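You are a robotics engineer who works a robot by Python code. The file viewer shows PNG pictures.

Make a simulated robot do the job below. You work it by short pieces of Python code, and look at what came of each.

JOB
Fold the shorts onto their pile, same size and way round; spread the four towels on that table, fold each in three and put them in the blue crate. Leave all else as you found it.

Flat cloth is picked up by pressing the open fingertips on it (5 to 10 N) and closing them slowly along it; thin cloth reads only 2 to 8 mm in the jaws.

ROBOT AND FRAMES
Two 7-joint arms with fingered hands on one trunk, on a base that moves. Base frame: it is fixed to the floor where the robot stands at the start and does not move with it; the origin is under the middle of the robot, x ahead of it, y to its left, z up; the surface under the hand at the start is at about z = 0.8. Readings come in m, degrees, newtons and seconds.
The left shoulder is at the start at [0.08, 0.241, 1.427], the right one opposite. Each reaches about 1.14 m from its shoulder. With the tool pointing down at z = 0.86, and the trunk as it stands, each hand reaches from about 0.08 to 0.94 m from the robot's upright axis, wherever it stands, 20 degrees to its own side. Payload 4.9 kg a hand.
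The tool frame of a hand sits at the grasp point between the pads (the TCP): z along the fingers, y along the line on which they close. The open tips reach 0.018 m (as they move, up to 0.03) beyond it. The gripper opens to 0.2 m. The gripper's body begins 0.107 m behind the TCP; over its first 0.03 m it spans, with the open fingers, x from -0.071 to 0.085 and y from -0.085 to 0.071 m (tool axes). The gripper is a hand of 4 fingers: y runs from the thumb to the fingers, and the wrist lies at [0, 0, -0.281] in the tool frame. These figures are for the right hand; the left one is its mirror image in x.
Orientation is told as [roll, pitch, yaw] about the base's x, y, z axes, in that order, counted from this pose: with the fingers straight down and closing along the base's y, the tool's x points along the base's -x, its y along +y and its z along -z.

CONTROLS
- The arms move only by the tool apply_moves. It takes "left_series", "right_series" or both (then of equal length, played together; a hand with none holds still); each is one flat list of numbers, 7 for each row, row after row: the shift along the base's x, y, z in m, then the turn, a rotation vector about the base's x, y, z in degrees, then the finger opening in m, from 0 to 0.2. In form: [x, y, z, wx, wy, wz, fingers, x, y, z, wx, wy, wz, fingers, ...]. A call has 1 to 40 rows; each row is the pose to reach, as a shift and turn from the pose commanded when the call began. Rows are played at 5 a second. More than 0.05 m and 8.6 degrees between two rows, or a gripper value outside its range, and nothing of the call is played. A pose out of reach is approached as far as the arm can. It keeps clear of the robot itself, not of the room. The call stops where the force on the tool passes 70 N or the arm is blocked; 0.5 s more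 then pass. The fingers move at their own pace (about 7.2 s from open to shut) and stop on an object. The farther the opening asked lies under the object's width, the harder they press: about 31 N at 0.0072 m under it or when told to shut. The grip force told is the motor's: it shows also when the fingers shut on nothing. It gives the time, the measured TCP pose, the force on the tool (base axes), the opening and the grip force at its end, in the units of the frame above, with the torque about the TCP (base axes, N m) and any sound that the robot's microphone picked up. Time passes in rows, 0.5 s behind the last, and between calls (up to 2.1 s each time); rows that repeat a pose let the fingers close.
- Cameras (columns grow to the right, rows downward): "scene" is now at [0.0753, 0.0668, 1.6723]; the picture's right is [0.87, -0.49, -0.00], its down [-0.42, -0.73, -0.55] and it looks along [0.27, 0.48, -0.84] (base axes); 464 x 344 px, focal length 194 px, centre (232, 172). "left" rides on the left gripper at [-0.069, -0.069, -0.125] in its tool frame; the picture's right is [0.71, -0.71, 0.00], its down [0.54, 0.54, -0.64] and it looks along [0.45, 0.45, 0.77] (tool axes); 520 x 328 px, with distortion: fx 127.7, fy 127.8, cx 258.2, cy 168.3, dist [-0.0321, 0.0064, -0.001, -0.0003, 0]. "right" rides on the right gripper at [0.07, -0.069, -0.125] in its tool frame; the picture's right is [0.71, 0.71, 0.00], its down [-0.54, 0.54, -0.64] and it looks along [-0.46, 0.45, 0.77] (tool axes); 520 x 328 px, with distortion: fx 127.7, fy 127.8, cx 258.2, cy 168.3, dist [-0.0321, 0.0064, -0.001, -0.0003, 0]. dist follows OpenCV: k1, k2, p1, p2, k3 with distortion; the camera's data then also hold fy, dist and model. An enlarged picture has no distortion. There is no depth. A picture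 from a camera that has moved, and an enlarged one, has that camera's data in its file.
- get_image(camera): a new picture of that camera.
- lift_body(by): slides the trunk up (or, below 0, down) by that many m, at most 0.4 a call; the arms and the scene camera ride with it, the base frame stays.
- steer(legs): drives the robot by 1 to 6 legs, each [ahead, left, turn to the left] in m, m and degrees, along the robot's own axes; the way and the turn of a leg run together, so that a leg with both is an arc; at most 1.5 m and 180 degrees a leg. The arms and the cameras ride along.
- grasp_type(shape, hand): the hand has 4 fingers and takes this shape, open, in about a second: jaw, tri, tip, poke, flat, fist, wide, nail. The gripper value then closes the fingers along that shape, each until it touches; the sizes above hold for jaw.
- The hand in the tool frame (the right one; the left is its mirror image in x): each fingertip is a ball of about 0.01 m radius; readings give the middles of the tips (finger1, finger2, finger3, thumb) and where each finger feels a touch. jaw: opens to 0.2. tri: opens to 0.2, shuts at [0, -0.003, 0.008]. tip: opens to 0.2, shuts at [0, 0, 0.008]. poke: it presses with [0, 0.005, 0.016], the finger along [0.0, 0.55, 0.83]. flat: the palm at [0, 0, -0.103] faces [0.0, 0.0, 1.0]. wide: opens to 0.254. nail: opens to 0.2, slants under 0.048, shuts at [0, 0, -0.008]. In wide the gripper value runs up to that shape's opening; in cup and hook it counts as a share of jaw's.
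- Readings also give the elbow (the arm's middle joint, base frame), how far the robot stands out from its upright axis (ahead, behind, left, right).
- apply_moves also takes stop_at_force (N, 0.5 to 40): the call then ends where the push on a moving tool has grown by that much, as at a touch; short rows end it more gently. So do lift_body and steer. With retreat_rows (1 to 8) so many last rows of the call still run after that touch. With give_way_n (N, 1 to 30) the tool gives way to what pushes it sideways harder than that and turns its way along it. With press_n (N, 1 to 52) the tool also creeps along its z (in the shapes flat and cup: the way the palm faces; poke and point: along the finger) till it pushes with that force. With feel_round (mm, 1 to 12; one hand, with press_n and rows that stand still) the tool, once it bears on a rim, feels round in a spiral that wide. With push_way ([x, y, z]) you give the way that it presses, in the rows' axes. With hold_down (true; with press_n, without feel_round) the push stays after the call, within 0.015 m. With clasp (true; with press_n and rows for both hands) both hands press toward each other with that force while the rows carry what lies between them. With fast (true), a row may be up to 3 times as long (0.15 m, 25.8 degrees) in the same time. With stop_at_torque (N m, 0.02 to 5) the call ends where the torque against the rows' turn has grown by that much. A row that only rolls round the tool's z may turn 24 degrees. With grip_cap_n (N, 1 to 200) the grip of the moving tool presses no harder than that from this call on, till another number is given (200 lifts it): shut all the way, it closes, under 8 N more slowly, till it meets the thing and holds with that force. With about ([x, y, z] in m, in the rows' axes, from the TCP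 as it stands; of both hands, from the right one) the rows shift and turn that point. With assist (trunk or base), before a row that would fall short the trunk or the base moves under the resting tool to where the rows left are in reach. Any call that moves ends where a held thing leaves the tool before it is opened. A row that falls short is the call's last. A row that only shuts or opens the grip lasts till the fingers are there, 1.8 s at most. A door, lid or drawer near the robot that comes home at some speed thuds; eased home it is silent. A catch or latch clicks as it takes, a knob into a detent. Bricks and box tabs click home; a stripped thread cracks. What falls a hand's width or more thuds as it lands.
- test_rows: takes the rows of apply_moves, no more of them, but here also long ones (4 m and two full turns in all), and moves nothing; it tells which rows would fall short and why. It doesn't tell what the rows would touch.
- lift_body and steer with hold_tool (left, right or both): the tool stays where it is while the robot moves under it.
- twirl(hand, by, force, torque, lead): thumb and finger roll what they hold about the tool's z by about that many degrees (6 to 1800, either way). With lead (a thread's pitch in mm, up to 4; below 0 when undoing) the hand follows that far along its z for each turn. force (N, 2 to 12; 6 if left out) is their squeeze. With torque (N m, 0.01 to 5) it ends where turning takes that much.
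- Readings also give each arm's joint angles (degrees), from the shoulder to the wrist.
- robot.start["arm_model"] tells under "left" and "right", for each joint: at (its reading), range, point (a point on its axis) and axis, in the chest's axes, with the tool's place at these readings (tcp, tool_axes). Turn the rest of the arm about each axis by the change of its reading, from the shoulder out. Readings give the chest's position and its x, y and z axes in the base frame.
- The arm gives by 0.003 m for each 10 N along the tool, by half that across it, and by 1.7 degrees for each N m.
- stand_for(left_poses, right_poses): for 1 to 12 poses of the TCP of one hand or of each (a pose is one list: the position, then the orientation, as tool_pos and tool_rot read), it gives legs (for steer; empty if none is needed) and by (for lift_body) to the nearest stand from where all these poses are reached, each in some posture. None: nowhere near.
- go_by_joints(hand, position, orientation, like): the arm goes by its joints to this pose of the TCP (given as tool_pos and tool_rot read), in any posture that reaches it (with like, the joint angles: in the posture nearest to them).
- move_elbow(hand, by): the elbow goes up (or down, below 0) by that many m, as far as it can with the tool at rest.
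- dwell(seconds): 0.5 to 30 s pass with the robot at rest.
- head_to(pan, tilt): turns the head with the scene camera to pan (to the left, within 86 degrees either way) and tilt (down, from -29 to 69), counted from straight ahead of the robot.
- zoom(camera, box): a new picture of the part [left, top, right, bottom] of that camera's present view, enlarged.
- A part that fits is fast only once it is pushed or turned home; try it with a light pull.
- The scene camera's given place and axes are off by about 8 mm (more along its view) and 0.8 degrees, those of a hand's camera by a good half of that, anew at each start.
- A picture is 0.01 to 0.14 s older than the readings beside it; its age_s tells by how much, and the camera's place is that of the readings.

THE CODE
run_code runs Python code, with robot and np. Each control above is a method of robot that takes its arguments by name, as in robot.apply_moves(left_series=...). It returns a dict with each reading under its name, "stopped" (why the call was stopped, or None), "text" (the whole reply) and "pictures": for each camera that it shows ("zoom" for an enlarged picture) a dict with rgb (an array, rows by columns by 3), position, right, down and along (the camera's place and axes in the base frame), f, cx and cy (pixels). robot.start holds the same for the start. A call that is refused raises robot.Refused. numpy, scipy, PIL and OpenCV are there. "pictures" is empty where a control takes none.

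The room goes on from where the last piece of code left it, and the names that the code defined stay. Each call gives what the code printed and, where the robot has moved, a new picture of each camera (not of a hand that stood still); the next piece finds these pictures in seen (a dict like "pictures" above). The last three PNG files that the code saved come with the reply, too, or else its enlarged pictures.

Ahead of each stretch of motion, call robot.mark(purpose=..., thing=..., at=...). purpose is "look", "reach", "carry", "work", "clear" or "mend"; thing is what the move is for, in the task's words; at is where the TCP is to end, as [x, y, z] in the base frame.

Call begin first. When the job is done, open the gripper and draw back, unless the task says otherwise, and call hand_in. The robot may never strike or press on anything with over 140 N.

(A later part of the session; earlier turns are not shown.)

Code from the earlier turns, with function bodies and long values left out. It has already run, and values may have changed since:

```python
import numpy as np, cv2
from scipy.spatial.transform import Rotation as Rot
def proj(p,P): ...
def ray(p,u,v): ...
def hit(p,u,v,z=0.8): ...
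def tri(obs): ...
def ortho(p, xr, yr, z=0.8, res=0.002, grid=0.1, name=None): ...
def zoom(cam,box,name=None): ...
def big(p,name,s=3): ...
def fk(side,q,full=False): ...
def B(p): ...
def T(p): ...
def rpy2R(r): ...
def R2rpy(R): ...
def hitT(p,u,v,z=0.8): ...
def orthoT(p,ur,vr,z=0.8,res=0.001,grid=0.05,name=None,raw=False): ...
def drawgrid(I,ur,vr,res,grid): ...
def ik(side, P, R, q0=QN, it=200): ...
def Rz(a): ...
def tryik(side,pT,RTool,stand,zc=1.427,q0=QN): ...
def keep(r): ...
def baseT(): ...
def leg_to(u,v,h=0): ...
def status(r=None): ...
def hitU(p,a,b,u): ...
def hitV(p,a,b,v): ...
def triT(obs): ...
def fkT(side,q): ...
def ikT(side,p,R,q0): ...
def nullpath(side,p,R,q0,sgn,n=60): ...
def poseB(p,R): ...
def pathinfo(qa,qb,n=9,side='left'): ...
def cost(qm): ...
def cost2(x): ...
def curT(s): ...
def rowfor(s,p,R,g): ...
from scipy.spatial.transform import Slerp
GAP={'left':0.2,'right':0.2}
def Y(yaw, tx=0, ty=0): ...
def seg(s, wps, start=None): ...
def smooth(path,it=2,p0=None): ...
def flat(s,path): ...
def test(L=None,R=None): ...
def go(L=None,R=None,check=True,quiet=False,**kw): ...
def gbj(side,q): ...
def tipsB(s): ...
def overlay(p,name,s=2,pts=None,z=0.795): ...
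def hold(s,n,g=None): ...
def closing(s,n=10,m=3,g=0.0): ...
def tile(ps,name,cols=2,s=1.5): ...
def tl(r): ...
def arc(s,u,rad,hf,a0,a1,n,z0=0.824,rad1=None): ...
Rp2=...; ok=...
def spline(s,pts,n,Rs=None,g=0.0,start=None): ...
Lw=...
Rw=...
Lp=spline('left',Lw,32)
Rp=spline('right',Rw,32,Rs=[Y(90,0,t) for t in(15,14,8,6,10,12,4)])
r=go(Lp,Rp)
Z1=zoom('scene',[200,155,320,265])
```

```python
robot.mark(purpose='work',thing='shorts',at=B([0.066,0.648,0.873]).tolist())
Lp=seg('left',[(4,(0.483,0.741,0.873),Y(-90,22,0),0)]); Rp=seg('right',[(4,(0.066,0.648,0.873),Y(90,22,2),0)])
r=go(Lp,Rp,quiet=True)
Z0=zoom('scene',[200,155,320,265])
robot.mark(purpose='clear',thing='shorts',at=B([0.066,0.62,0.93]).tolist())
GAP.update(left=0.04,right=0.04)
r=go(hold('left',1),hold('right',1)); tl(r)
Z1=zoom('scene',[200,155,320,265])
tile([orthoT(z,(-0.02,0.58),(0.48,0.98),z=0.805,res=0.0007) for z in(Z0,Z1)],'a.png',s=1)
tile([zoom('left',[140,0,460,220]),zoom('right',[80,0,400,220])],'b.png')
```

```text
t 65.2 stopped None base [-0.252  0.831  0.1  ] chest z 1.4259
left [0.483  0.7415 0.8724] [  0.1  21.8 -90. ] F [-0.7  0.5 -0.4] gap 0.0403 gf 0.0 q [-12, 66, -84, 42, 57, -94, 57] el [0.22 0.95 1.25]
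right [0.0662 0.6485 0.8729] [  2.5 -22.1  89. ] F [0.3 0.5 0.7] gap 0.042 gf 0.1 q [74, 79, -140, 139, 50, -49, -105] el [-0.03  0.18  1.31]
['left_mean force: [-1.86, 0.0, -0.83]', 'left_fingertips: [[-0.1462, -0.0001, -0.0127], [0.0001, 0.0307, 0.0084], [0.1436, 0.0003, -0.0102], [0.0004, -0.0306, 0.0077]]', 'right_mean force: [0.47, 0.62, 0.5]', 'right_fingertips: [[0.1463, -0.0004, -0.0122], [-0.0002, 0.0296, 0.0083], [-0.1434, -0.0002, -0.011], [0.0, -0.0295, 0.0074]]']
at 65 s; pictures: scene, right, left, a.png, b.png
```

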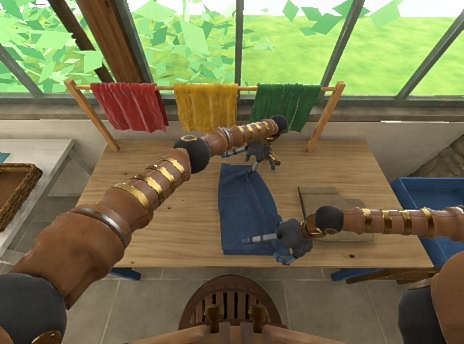

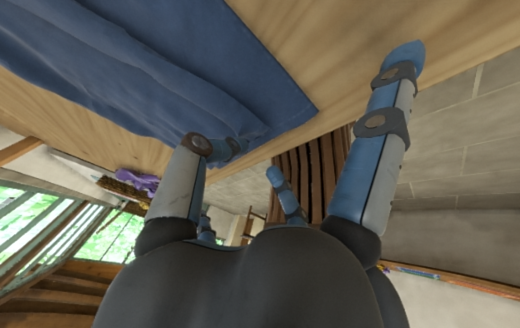

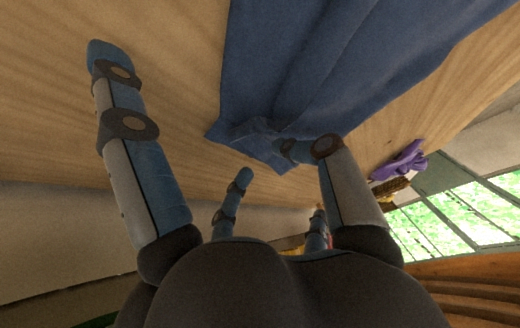

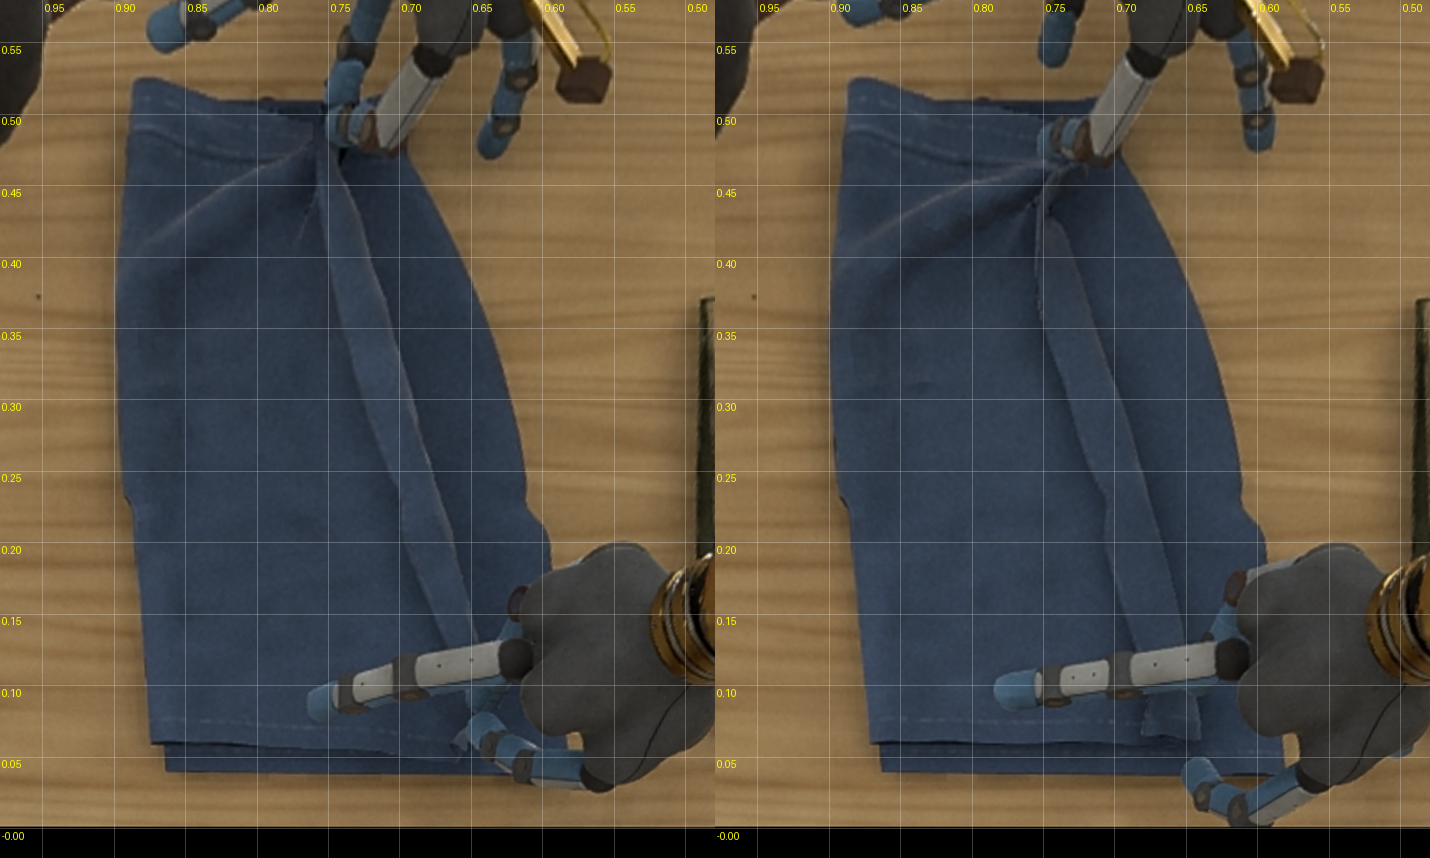

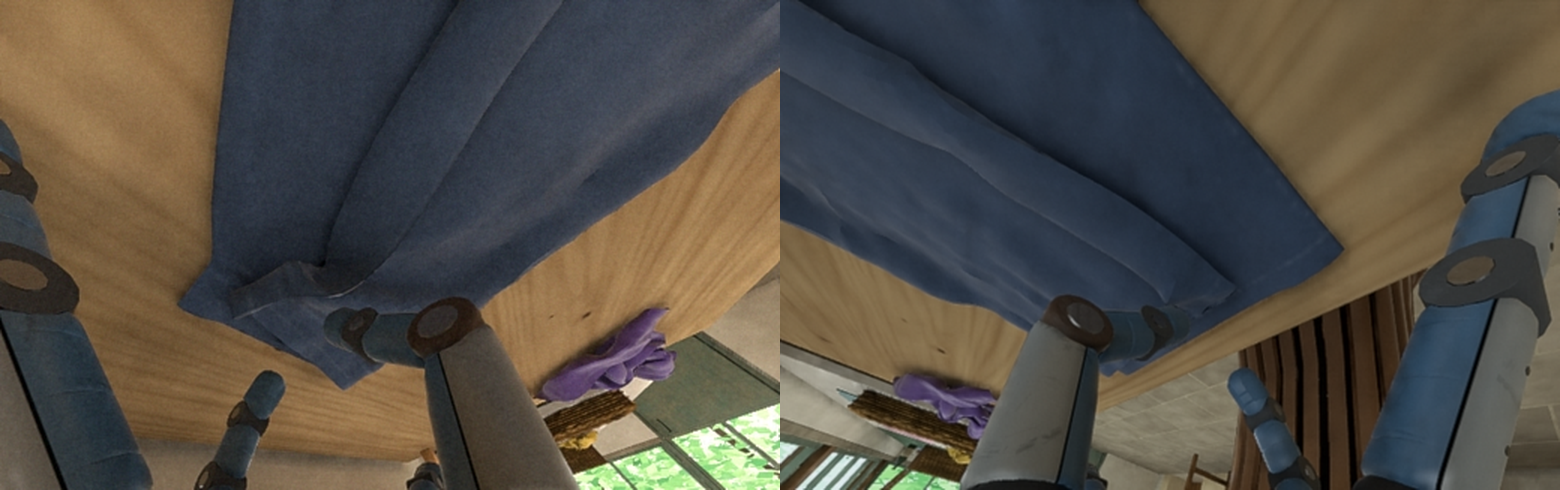

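```python
ZL=zoom('left',[190,70,330,180]); big(ZL,'a.png',2)
ZR=zoom('right',[180,70,330,180]); big(ZR,'b.png',2)
ZS=zoom('scene',[215,155,290,215]); big(ZS,'c.png',2)
```

```text
at 65 s; pictures: a.png, b.png, c.png
```

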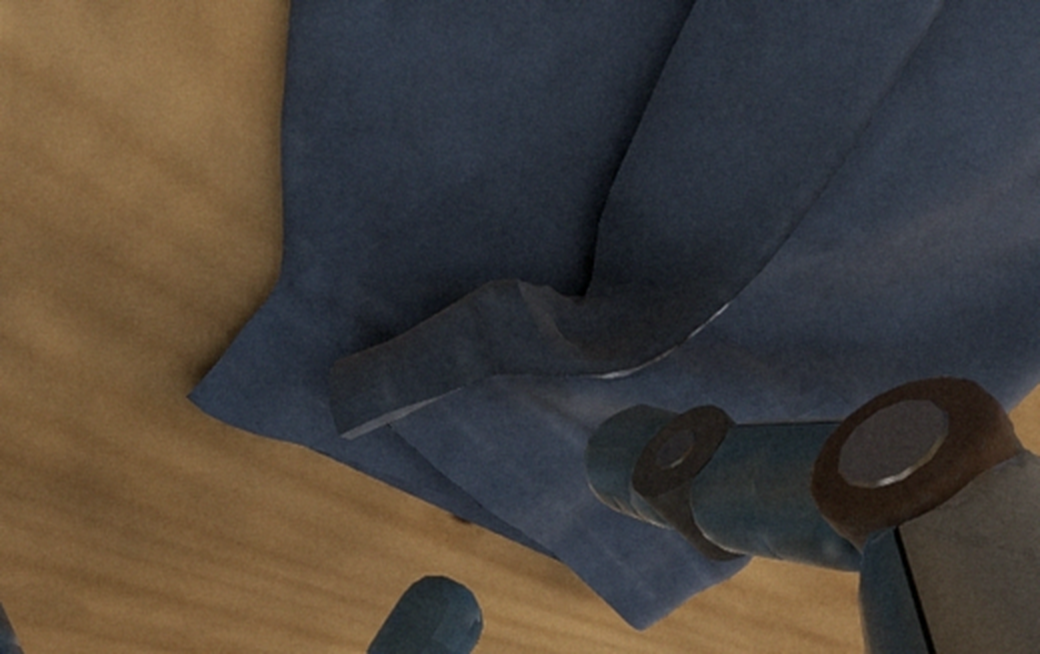

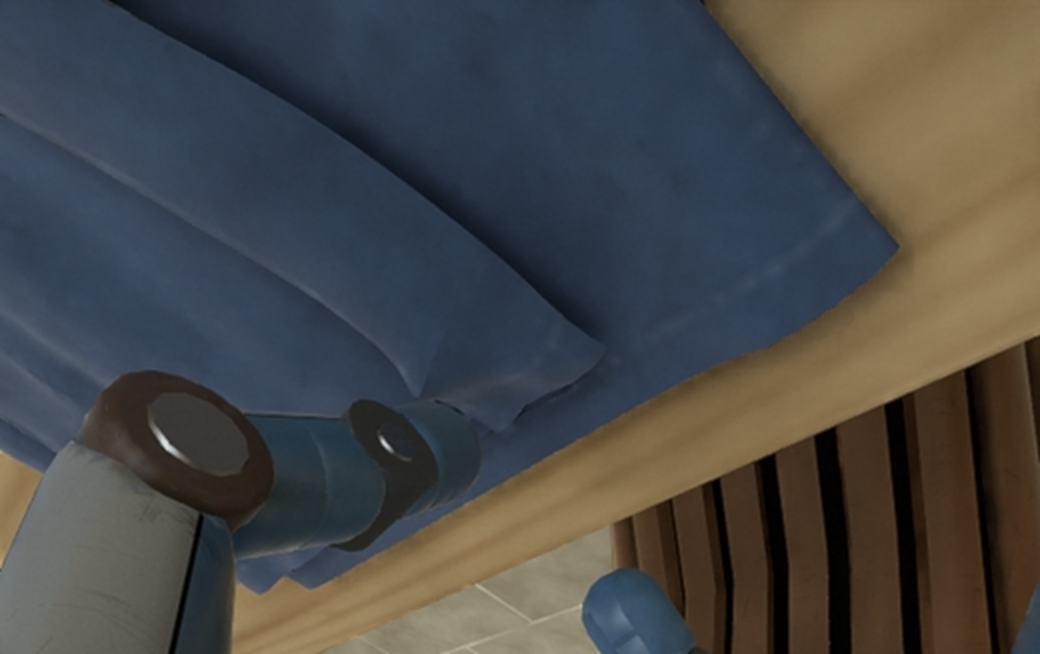

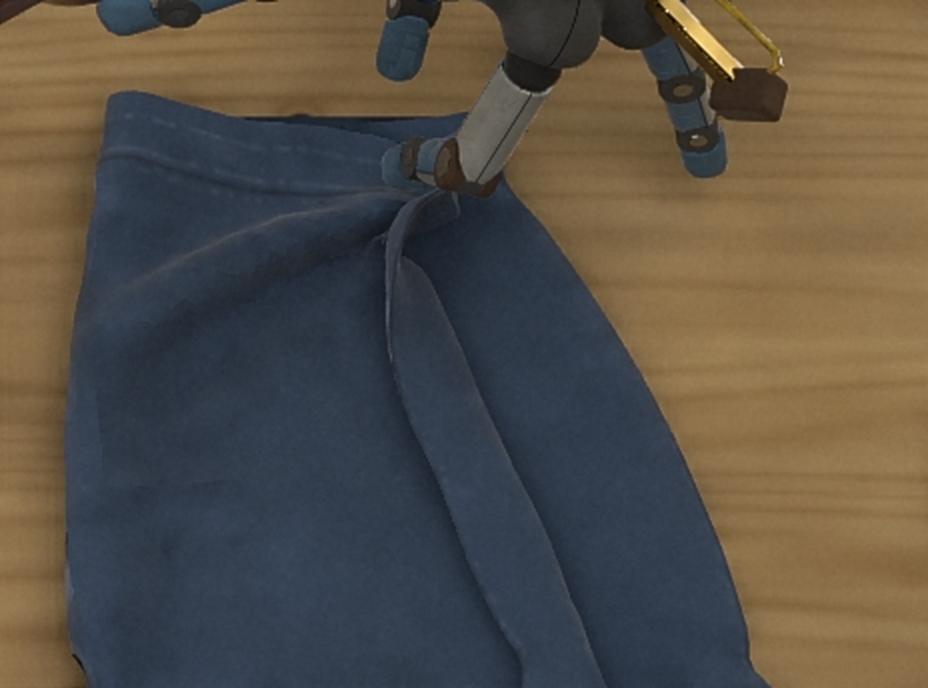

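```python
robot.mark(purpose='mend',thing='shorts',at=B([0.16,0.66,0.829]).tolist())
Lp=spline('left',[(0.44,0.775,0.875),(0.375,0.782,0.855),(0.368,0.778,0.8295)],12,Rs=[Y(-84,6),Y(-77),Y(-77)],g=[0.1,0.1,0.1])
Rp=spline('right',[(0.10,0.70,0.872),(0.138,0.725,0.855),(0.140,0.720,0.8285)],12,Rs=[Y(96,6),Y(103),Y(103)],g=[0.1,0.1,0.1])
Lp+=seg('left',[(7,(0.380,0.715,0.829),None,0.1)],start=Lp[-1]); Rp+=seg('right',[(7,(0.148,0.657,0.8285),None,0.1)],start=Rp[-1])
r=go(Lp,Rp); tl(r)
Z1=zoom('scene',[200,155,320,265]); big(Z1,'a.png',2)
tile([zoom('left',[100,0,460,240]),zoom('right',[60,0,420,240])],'b.png')
```

```text
t 70.0 stopped None base [-0.252  0.831  0.1  ] chest z 1.4262
left [0.3798 0.715  0.829 ] [ -0.1   0.2 -77. ] F [-0.4  1.   1.5] gap 0.0997 gf 0.1 q [9, 52, -84, 77, 52, -87, 80] el [0.19 1.08 1.16]
right [0.1478 0.6565 0.828 ] [-2.000e-01 -1.000e-01  1.031e+02] F [-1.   2.8  0.7] gap 0.0997 gf 0.0 q [51, 74, -132, 128, 49, -70, -102] el [0.11 0.28 1.28]
['left_fingertips: [[-0.1462, -0.0001, -0.0127], [0.0001, 0.0605, 0.0076], [0.1441, 0.0006, -0.0114], [0.0004, -0.0606, 0.008]]', 'right_fingertips: [[0.1463, -0.0004, -0.0122], [-0.0001, 0.0588, 0.0075], [-0.1434, -0.0002, -0.011], [0.0, -0.0598, 0.0075]]']
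at 70 s; pictures: scene, right, left, a.png, b.png
```

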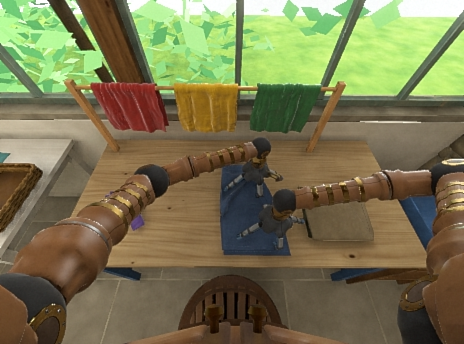

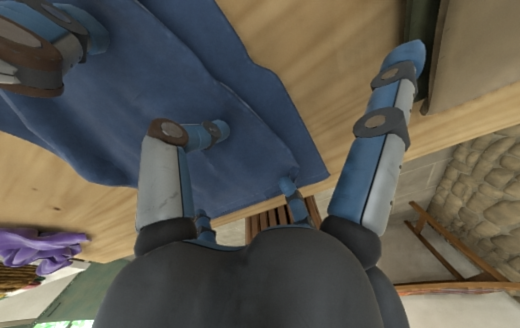

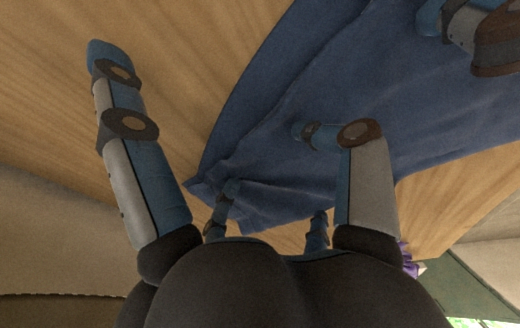

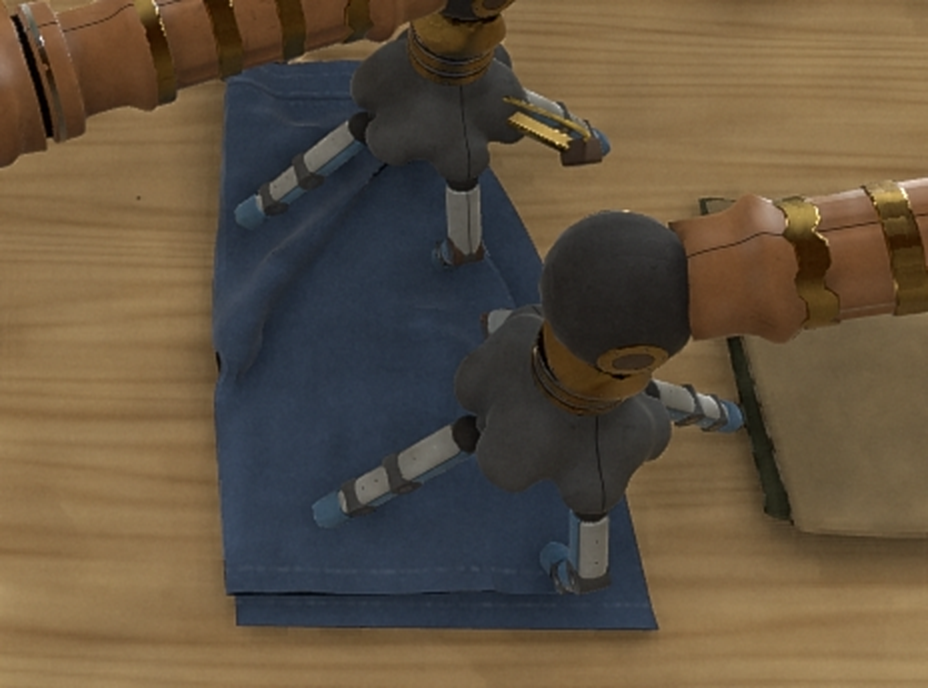

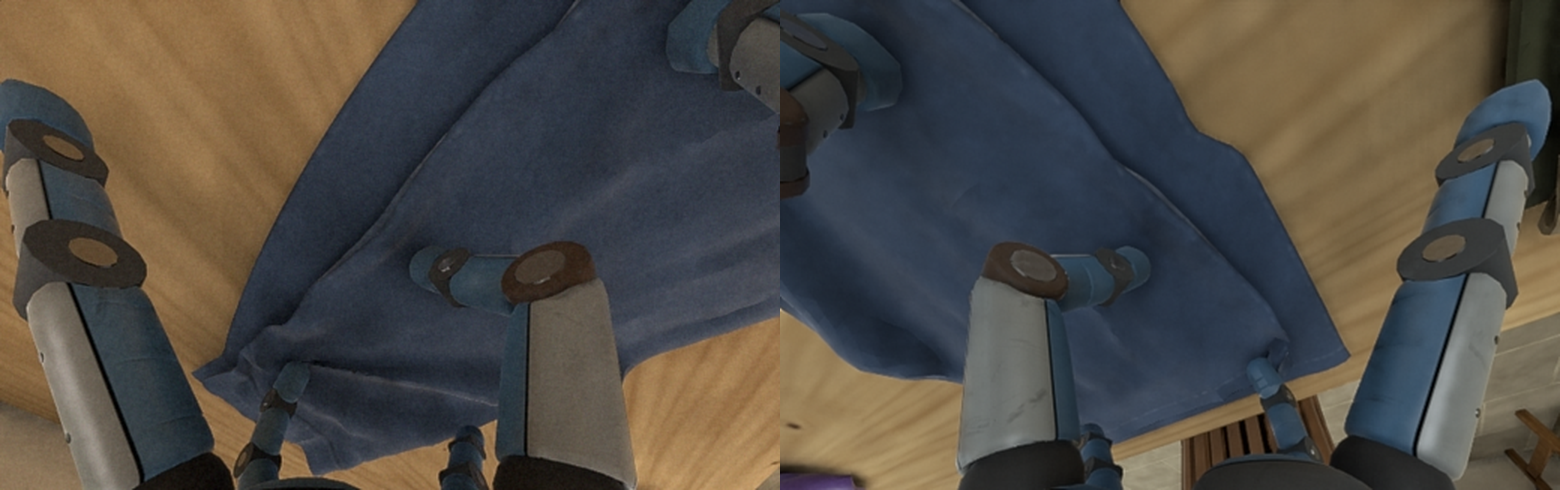

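```python
big(zoom('right',[215,50,345,210]),'a.png',3); big(zoom('left',[165,70,310,240]),'b.png',3)
```

```text
at 70 s; pictures: a.png, b.png
```

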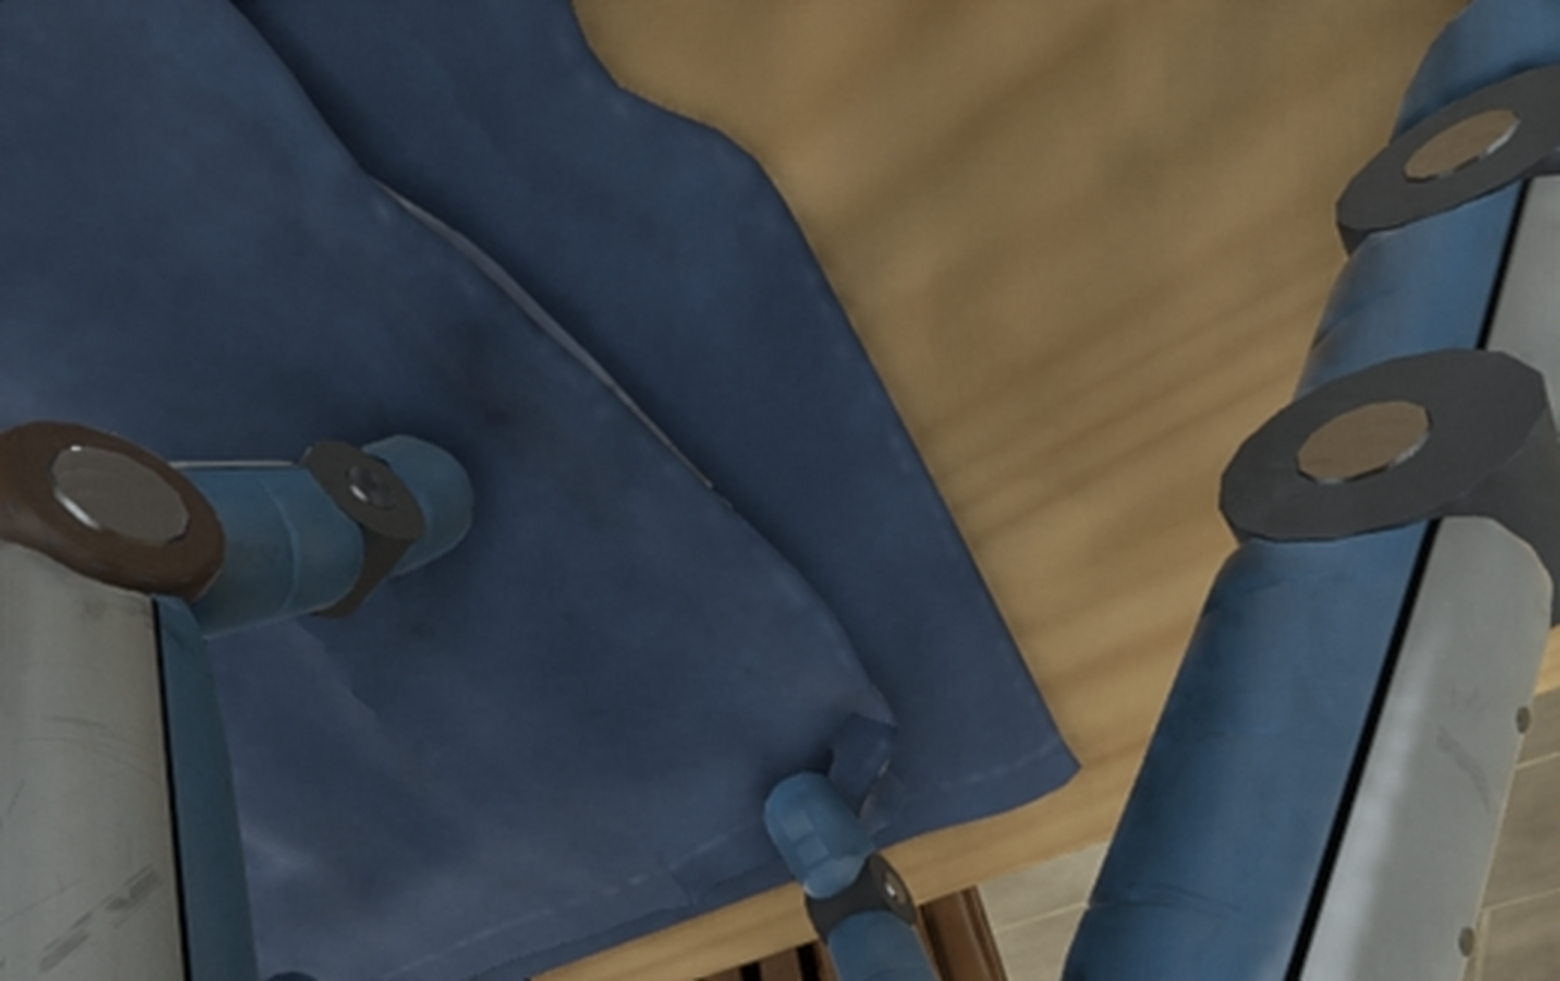

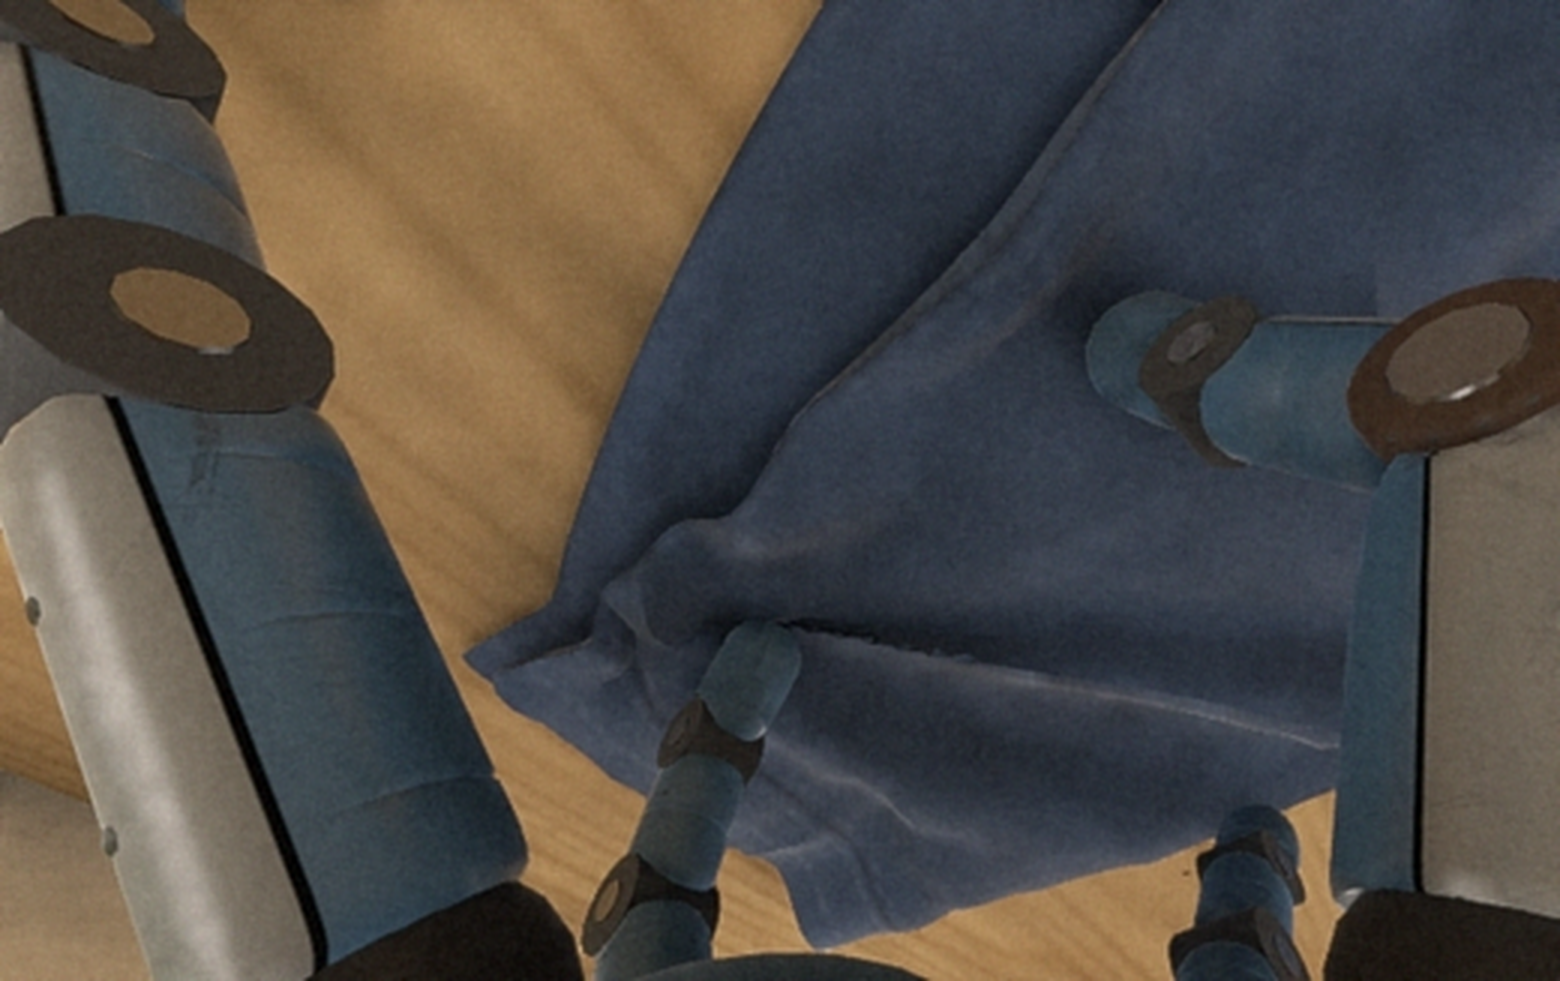

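```python
Lp=seg('left',[(2,(0.381,0.708,0.8345),Y(-77,0,-5),0.1),(6,(0.390,0.650,0.8345),None,0.1),(4,(0.39,0.635,0.90),Y(-80),0.08)])
Rp=seg('right',[(2,(0.149,0.645,0.8285),Y(103,-4,0),0.1),(6,(0.150,0.590,0.8285),None,0.1),(4,(0.15,0.575,0.90),Y(100),0.08)])
r=go(Lp,Rp); tl(r)
Z1=zoom('scene',[200,155,320,265]); orthoT(Z1,(-0.02,0.58),(0.48,0.98),z=0.805,res=0.0006,name='a.png')
tile([zoom('left',[100,0,460,240]),zoom('right',[60,0,420,240])],'b.png')
```

```text
t 73.0 stopped None base [-0.252  0.831  0.1  ] chest z 1.4262
left [0.3907 0.6345 0.9003] [  0.2  -0.1 -80.2] F [-1.8 -0.6  1. ] gap 0.0778 gf 0.0 q [-2, 59, -78, 72, 56, -90, 80] el [0.21 1.01 1.2 ]
right [0.1503 0.576  0.9004] [-0.   0.4 99.9] F [ 0.4  2.3 -0.3] gap 0.0787 gf 0.2 q [62, 85, -130, 136, 56, -68, -107] el [0.07 0.21 1.36]
['left_fingertips: [[-0.1462, -0.0001, -0.0127], [0.0005, 0.0472, 0.0076], [0.14, 0.0001, -0.0095], [0.0002, -0.0496, 0.0083]]', 'right_fingertips: [[0.1443, 0.0, -0.0111], [0.0003, 0.0498, 0.0077], [-0.1456, 0.0004, -0.0127], [0.0001, -0.0507, 0.0085]]']
at 73 s; pictures: scene, right, left, a.png, b.png
```

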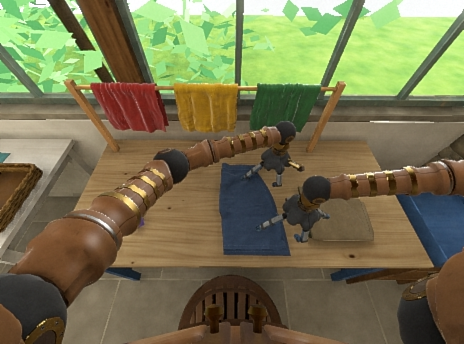

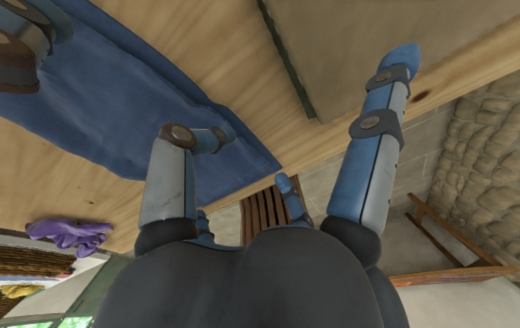

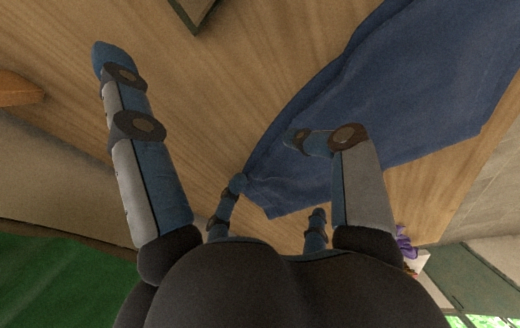

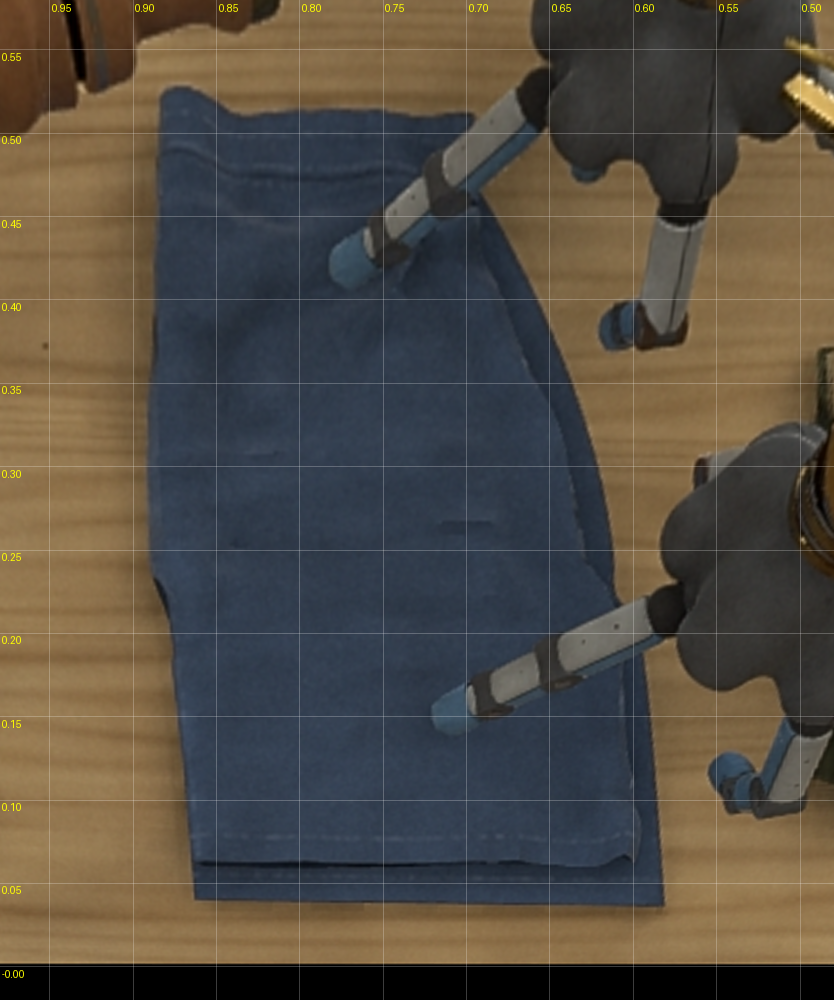

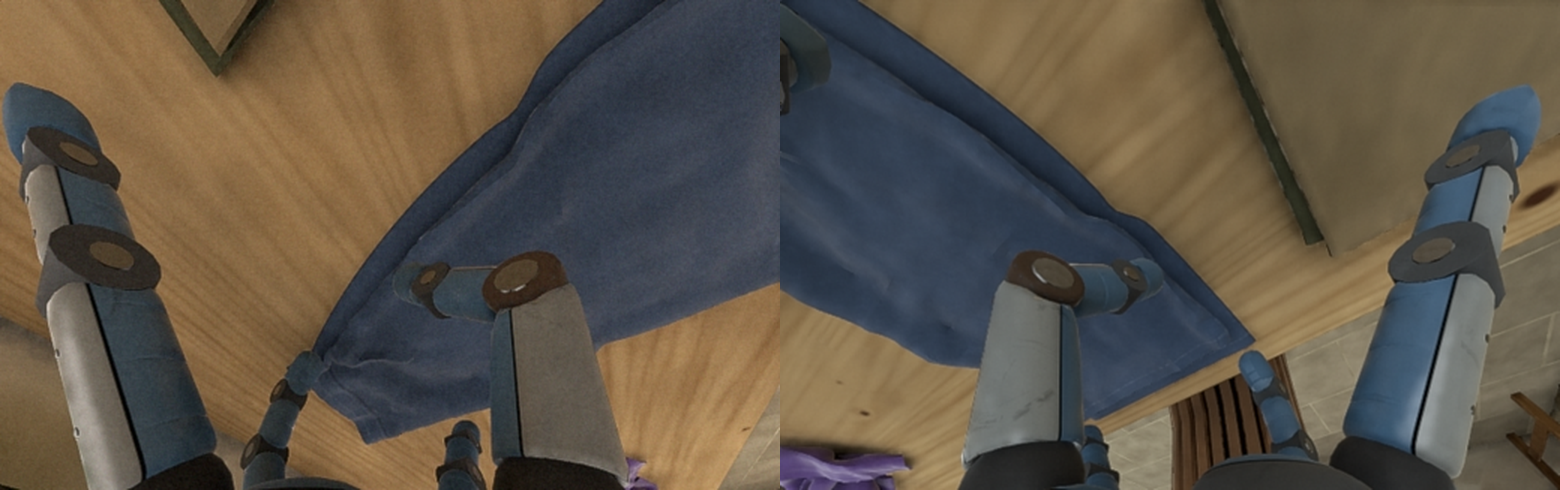

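```python
robot.mark(purpose='reach',thing='shorts',at=B([0.245,0.862,0.826]).tolist())
Lp=spline('left',[(0.35,0.78,0.905),(0.262,0.858,0.875),(0.252,0.864,0.838)],13,Rs=[Y(-74),Y(-68),Y(-68)],g=[0.05,0.05,0.05])
Rp=spline('right',[(0.16,0.585,0.90),(0.228,0.635,0.872),(0.238,0.641,0.838)],13,Rs=[Y(105),Y(112),Y(112)],g=[0.05,0.05,0.05])
r=go(Lp,Rp); tl(r)
tile([overlay(zoom(h,[160,60,360,220]),None,1,z=0.809) for h in('left','right')],'a.png')
```

```text
t 76.0 stopped None base [-0.252  0.831  0.1  ] chest z 1.4267
left [0.252  0.8645 0.8381] [ -0.3   0.1 -68.1] F [ 0.3  1.6 -0.4] gap 0.0501 gf 0.1 q [42, 44, -101, 110, 43, -97, 92] el [0.08 1.24 1.1 ]
right [0.2373 0.6405 0.8374] [  0.2  -0.2 111.9] F [ 1.2 -2.7  0.2] gap 0.0496 gf 0.0 q [47, 80, -128, 118, 60, -63, -120] el [0.15 0.29 1.32]
['left_fingertips: [[-0.1465, 0.0001, -0.0139], [-0.0003, 0.0348, 0.0086], [0.1465, 0.0, -0.0134], [0.0011, -0.0354, 0.0079]]', 'right_fingertips: [[0.1463, -0.0004, -0.0131], [0.0002, 0.0335, 0.0085], [-0.1462, 0.0003, -0.0127], [0.0009, -0.0353, 0.0076]]']
at 76 s; pictures: scene, right, left, a.png
```

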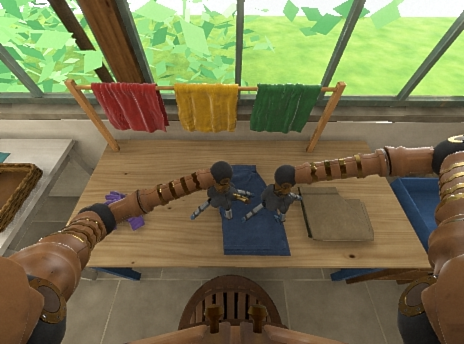

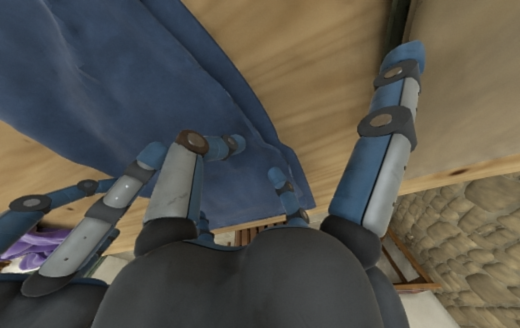

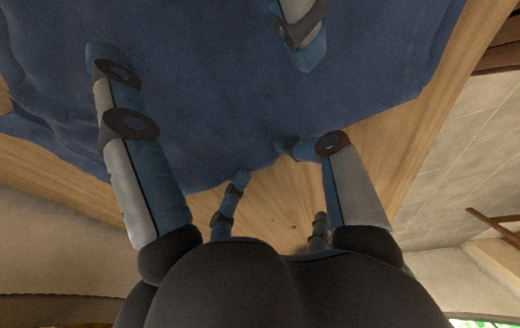

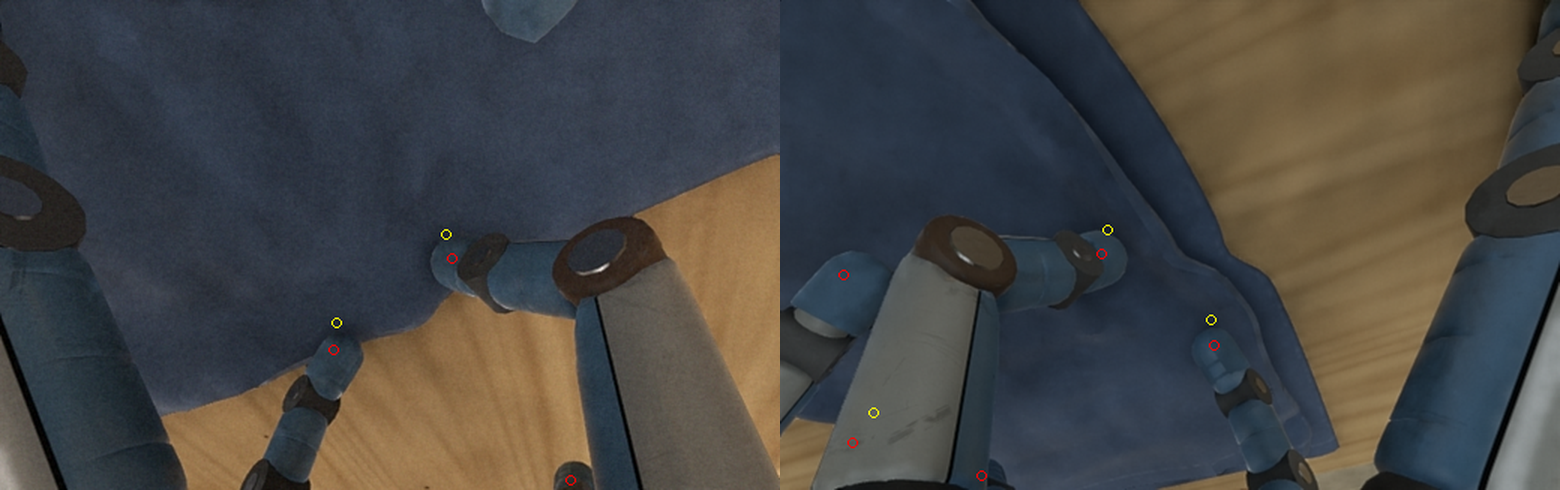

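```python
r=go(seg('left',[(2,(0.252,0.861,0.827),Y(-68),0.05)]),seg('right',[(2,(0.238,0.640,0.827),Y(112),0.05)]),quiet=True)
r=go(hold('left',5),hold('right',5),press_n=9); tl(r)
robot.mark(purpose='work',thing='shorts',at=B([0.245,0.862,0.826]).tolist())
GAP.update(left=0,right=0)
r=go(hold('left',3),hold('right',3),press_n=9); tl(r)
tile([zoom(h,[170,80,350,210]) for h in('left','right')],'a.png')
```

```text
t 78.5 stopped None base [-0.252  0.831  0.1  ] chest z 1.4257
left [0.2525 0.8613 0.821 ] [  0.4  -0.1 -67.6] F [0.7 1.6 0.8] gap 0.0482 gf 6.9 q [42, 44, -102, 109, 42, -95, 93] el [0.08 1.24 1.1 ]
right [0.2388 0.6403 0.8216] [-5.000e-01 -1.000e-01  1.119e+02] F [1.5 0.8 8.5] gap 0.0526 gf 9.9 q [47, 79, -129, 117, 59, -62, -120] el [0.14 0.29 1.31]
['left_mean force: [-0.81, 1.88, 4.81]', 'left_fingertips: [[-0.1399, 0.0, -0.0085], [-0.0012, 0.0233, 0.0028], [0.1379, -0.0001, -0.0072], [-0.0004, -0.0277, 0.005]]', 'right_mean force: [1.12, 0.72, 5.05]', 'right_fingertips: [[0.1463, -0.0004, -0.0131], [-0.0002, 0.034, 0.0072], [-0.1462, 0.0003, -0.0127], [-0.0009, -0.0339, 0.0081]]']
t 80.5 stopped None base [-0.252  0.831  0.1  ] chest z 1.4258
left [0.2518 0.8607 0.8197] [ -0.   -0.4 -67.6] F [ 0.7  0.6 14.6] gap 0.0132 gf 31.0 q [42, 43, -102, 108, 42, -95, 92] el [0.08 1.24 1.09]
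right [0.2373 0.6405 0.8196] [ -0.6  -0.3 111.9] F [-1.9  0.7 13. ] gap 0.0123 gf 30.6 q [47, 78, -129, 117, 58, -62, -120] el [0.14 0.29 1.31]
['left_mean force: [0.21, 1.48, 14.74]', 'left_fingertips: [[-0.1168, 0.0001, 0.0061], [-0.0011, 0.0082, 0.0031], [0.1162, -0.0008, 0.0054], [0.0, -0.0104, 0.0053]]', 'right_mean force: [-1.03, -0.35, 14.54]', 'right_fingertips: [[0.116, 0.0004, 0.0056], [-0.0002, 0.0069, 0.0014], [-0.1167, -0.0004, 0.0062], [0.0, -0.0107, 0.006]]']
at 81 s; pictures: scene, right, left, a.png
```

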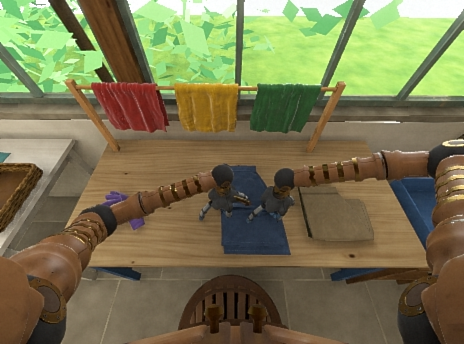

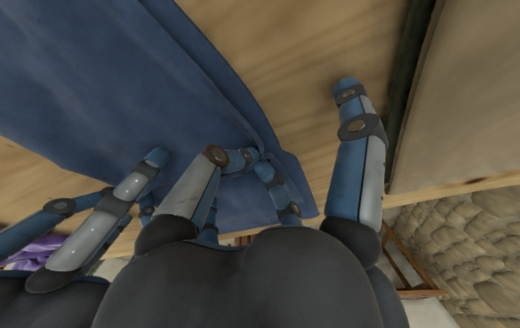

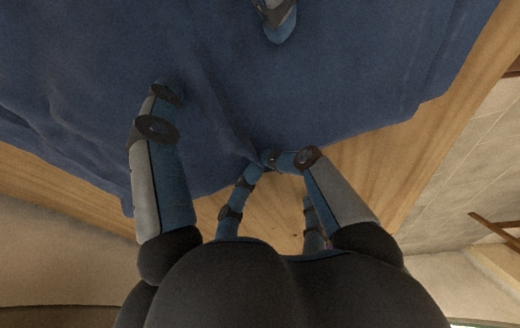

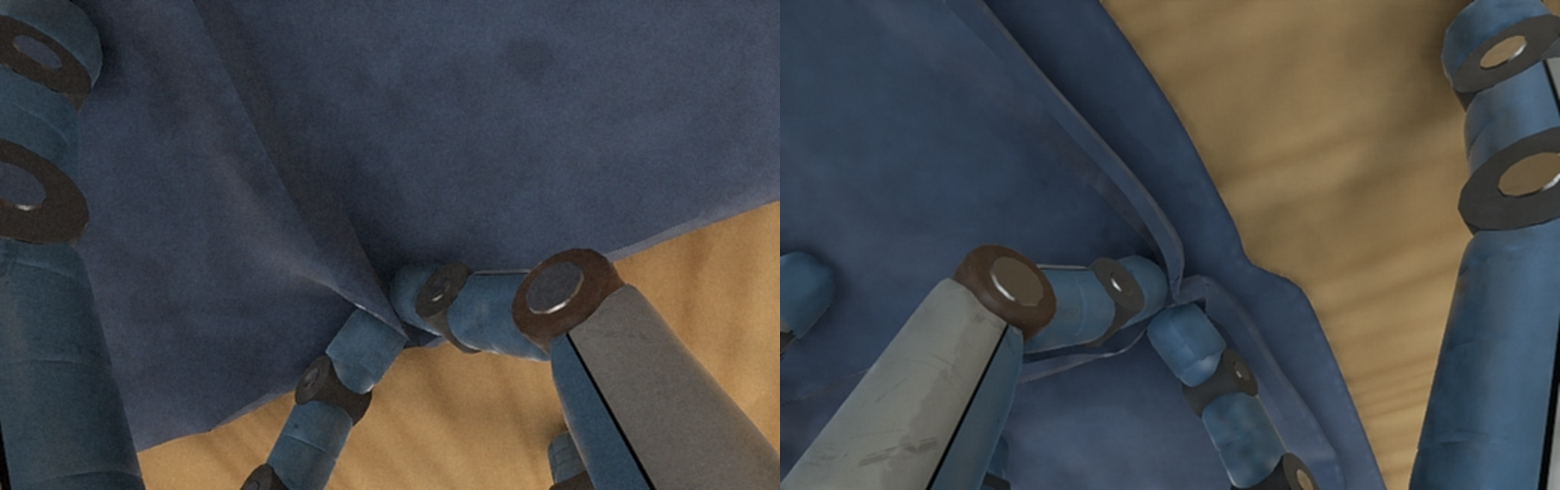

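```python
pl=curT('left')[0];pr=curT('right')[0]
r=go(seg('left',[(4,pl+[0,0,0.045],None,0)]),seg('right',[(4,pr+[0,0,0.045],None,0)])); tl(r)
tile([zoom(h,[140,40,380,220]) for h in('left','right')]+[zoom('scene',[200,155,320,265])],'a.png')
```

```text
t 82.5 stopped None base [-0.252  0.831  0.1  ] chest z 1.4264
left [0.2512 0.861  0.86  ] [  0.1  -0.1 -67.6] F [-0.1  0.  -0.7] gap 0.0126 gf 31.2 q [41, 45, -100, 113, 44, -99, 94] el [0.09 1.24 1.1 ]
right [0.2384 0.6407 0.8599] [-4.000e-01 -1.000e-01  1.119e+02] F [ 1.   0.1 -1.1] gap 0.0115 gf 31.1 q [48, 82, -126, 121, 61, -64, -120] el [0.15 0.29 1.34]
['left_fingertips: [[-0.1166, 0.0003, 0.0061], [-0.0011, 0.0082, 0.0031], [0.1162, -0.0008, 0.0054], [0.0, -0.0104, 0.0053]]', 'right_fingertips: [[0.116, 0.0004, 0.0056], [-0.0002, 0.007, 0.004], [-0.1155, 0.0001, 0.0048], [-0.0002, -0.0108, 0.0071]]']
at 83 s; pictures: scene, right, left, a.png
```

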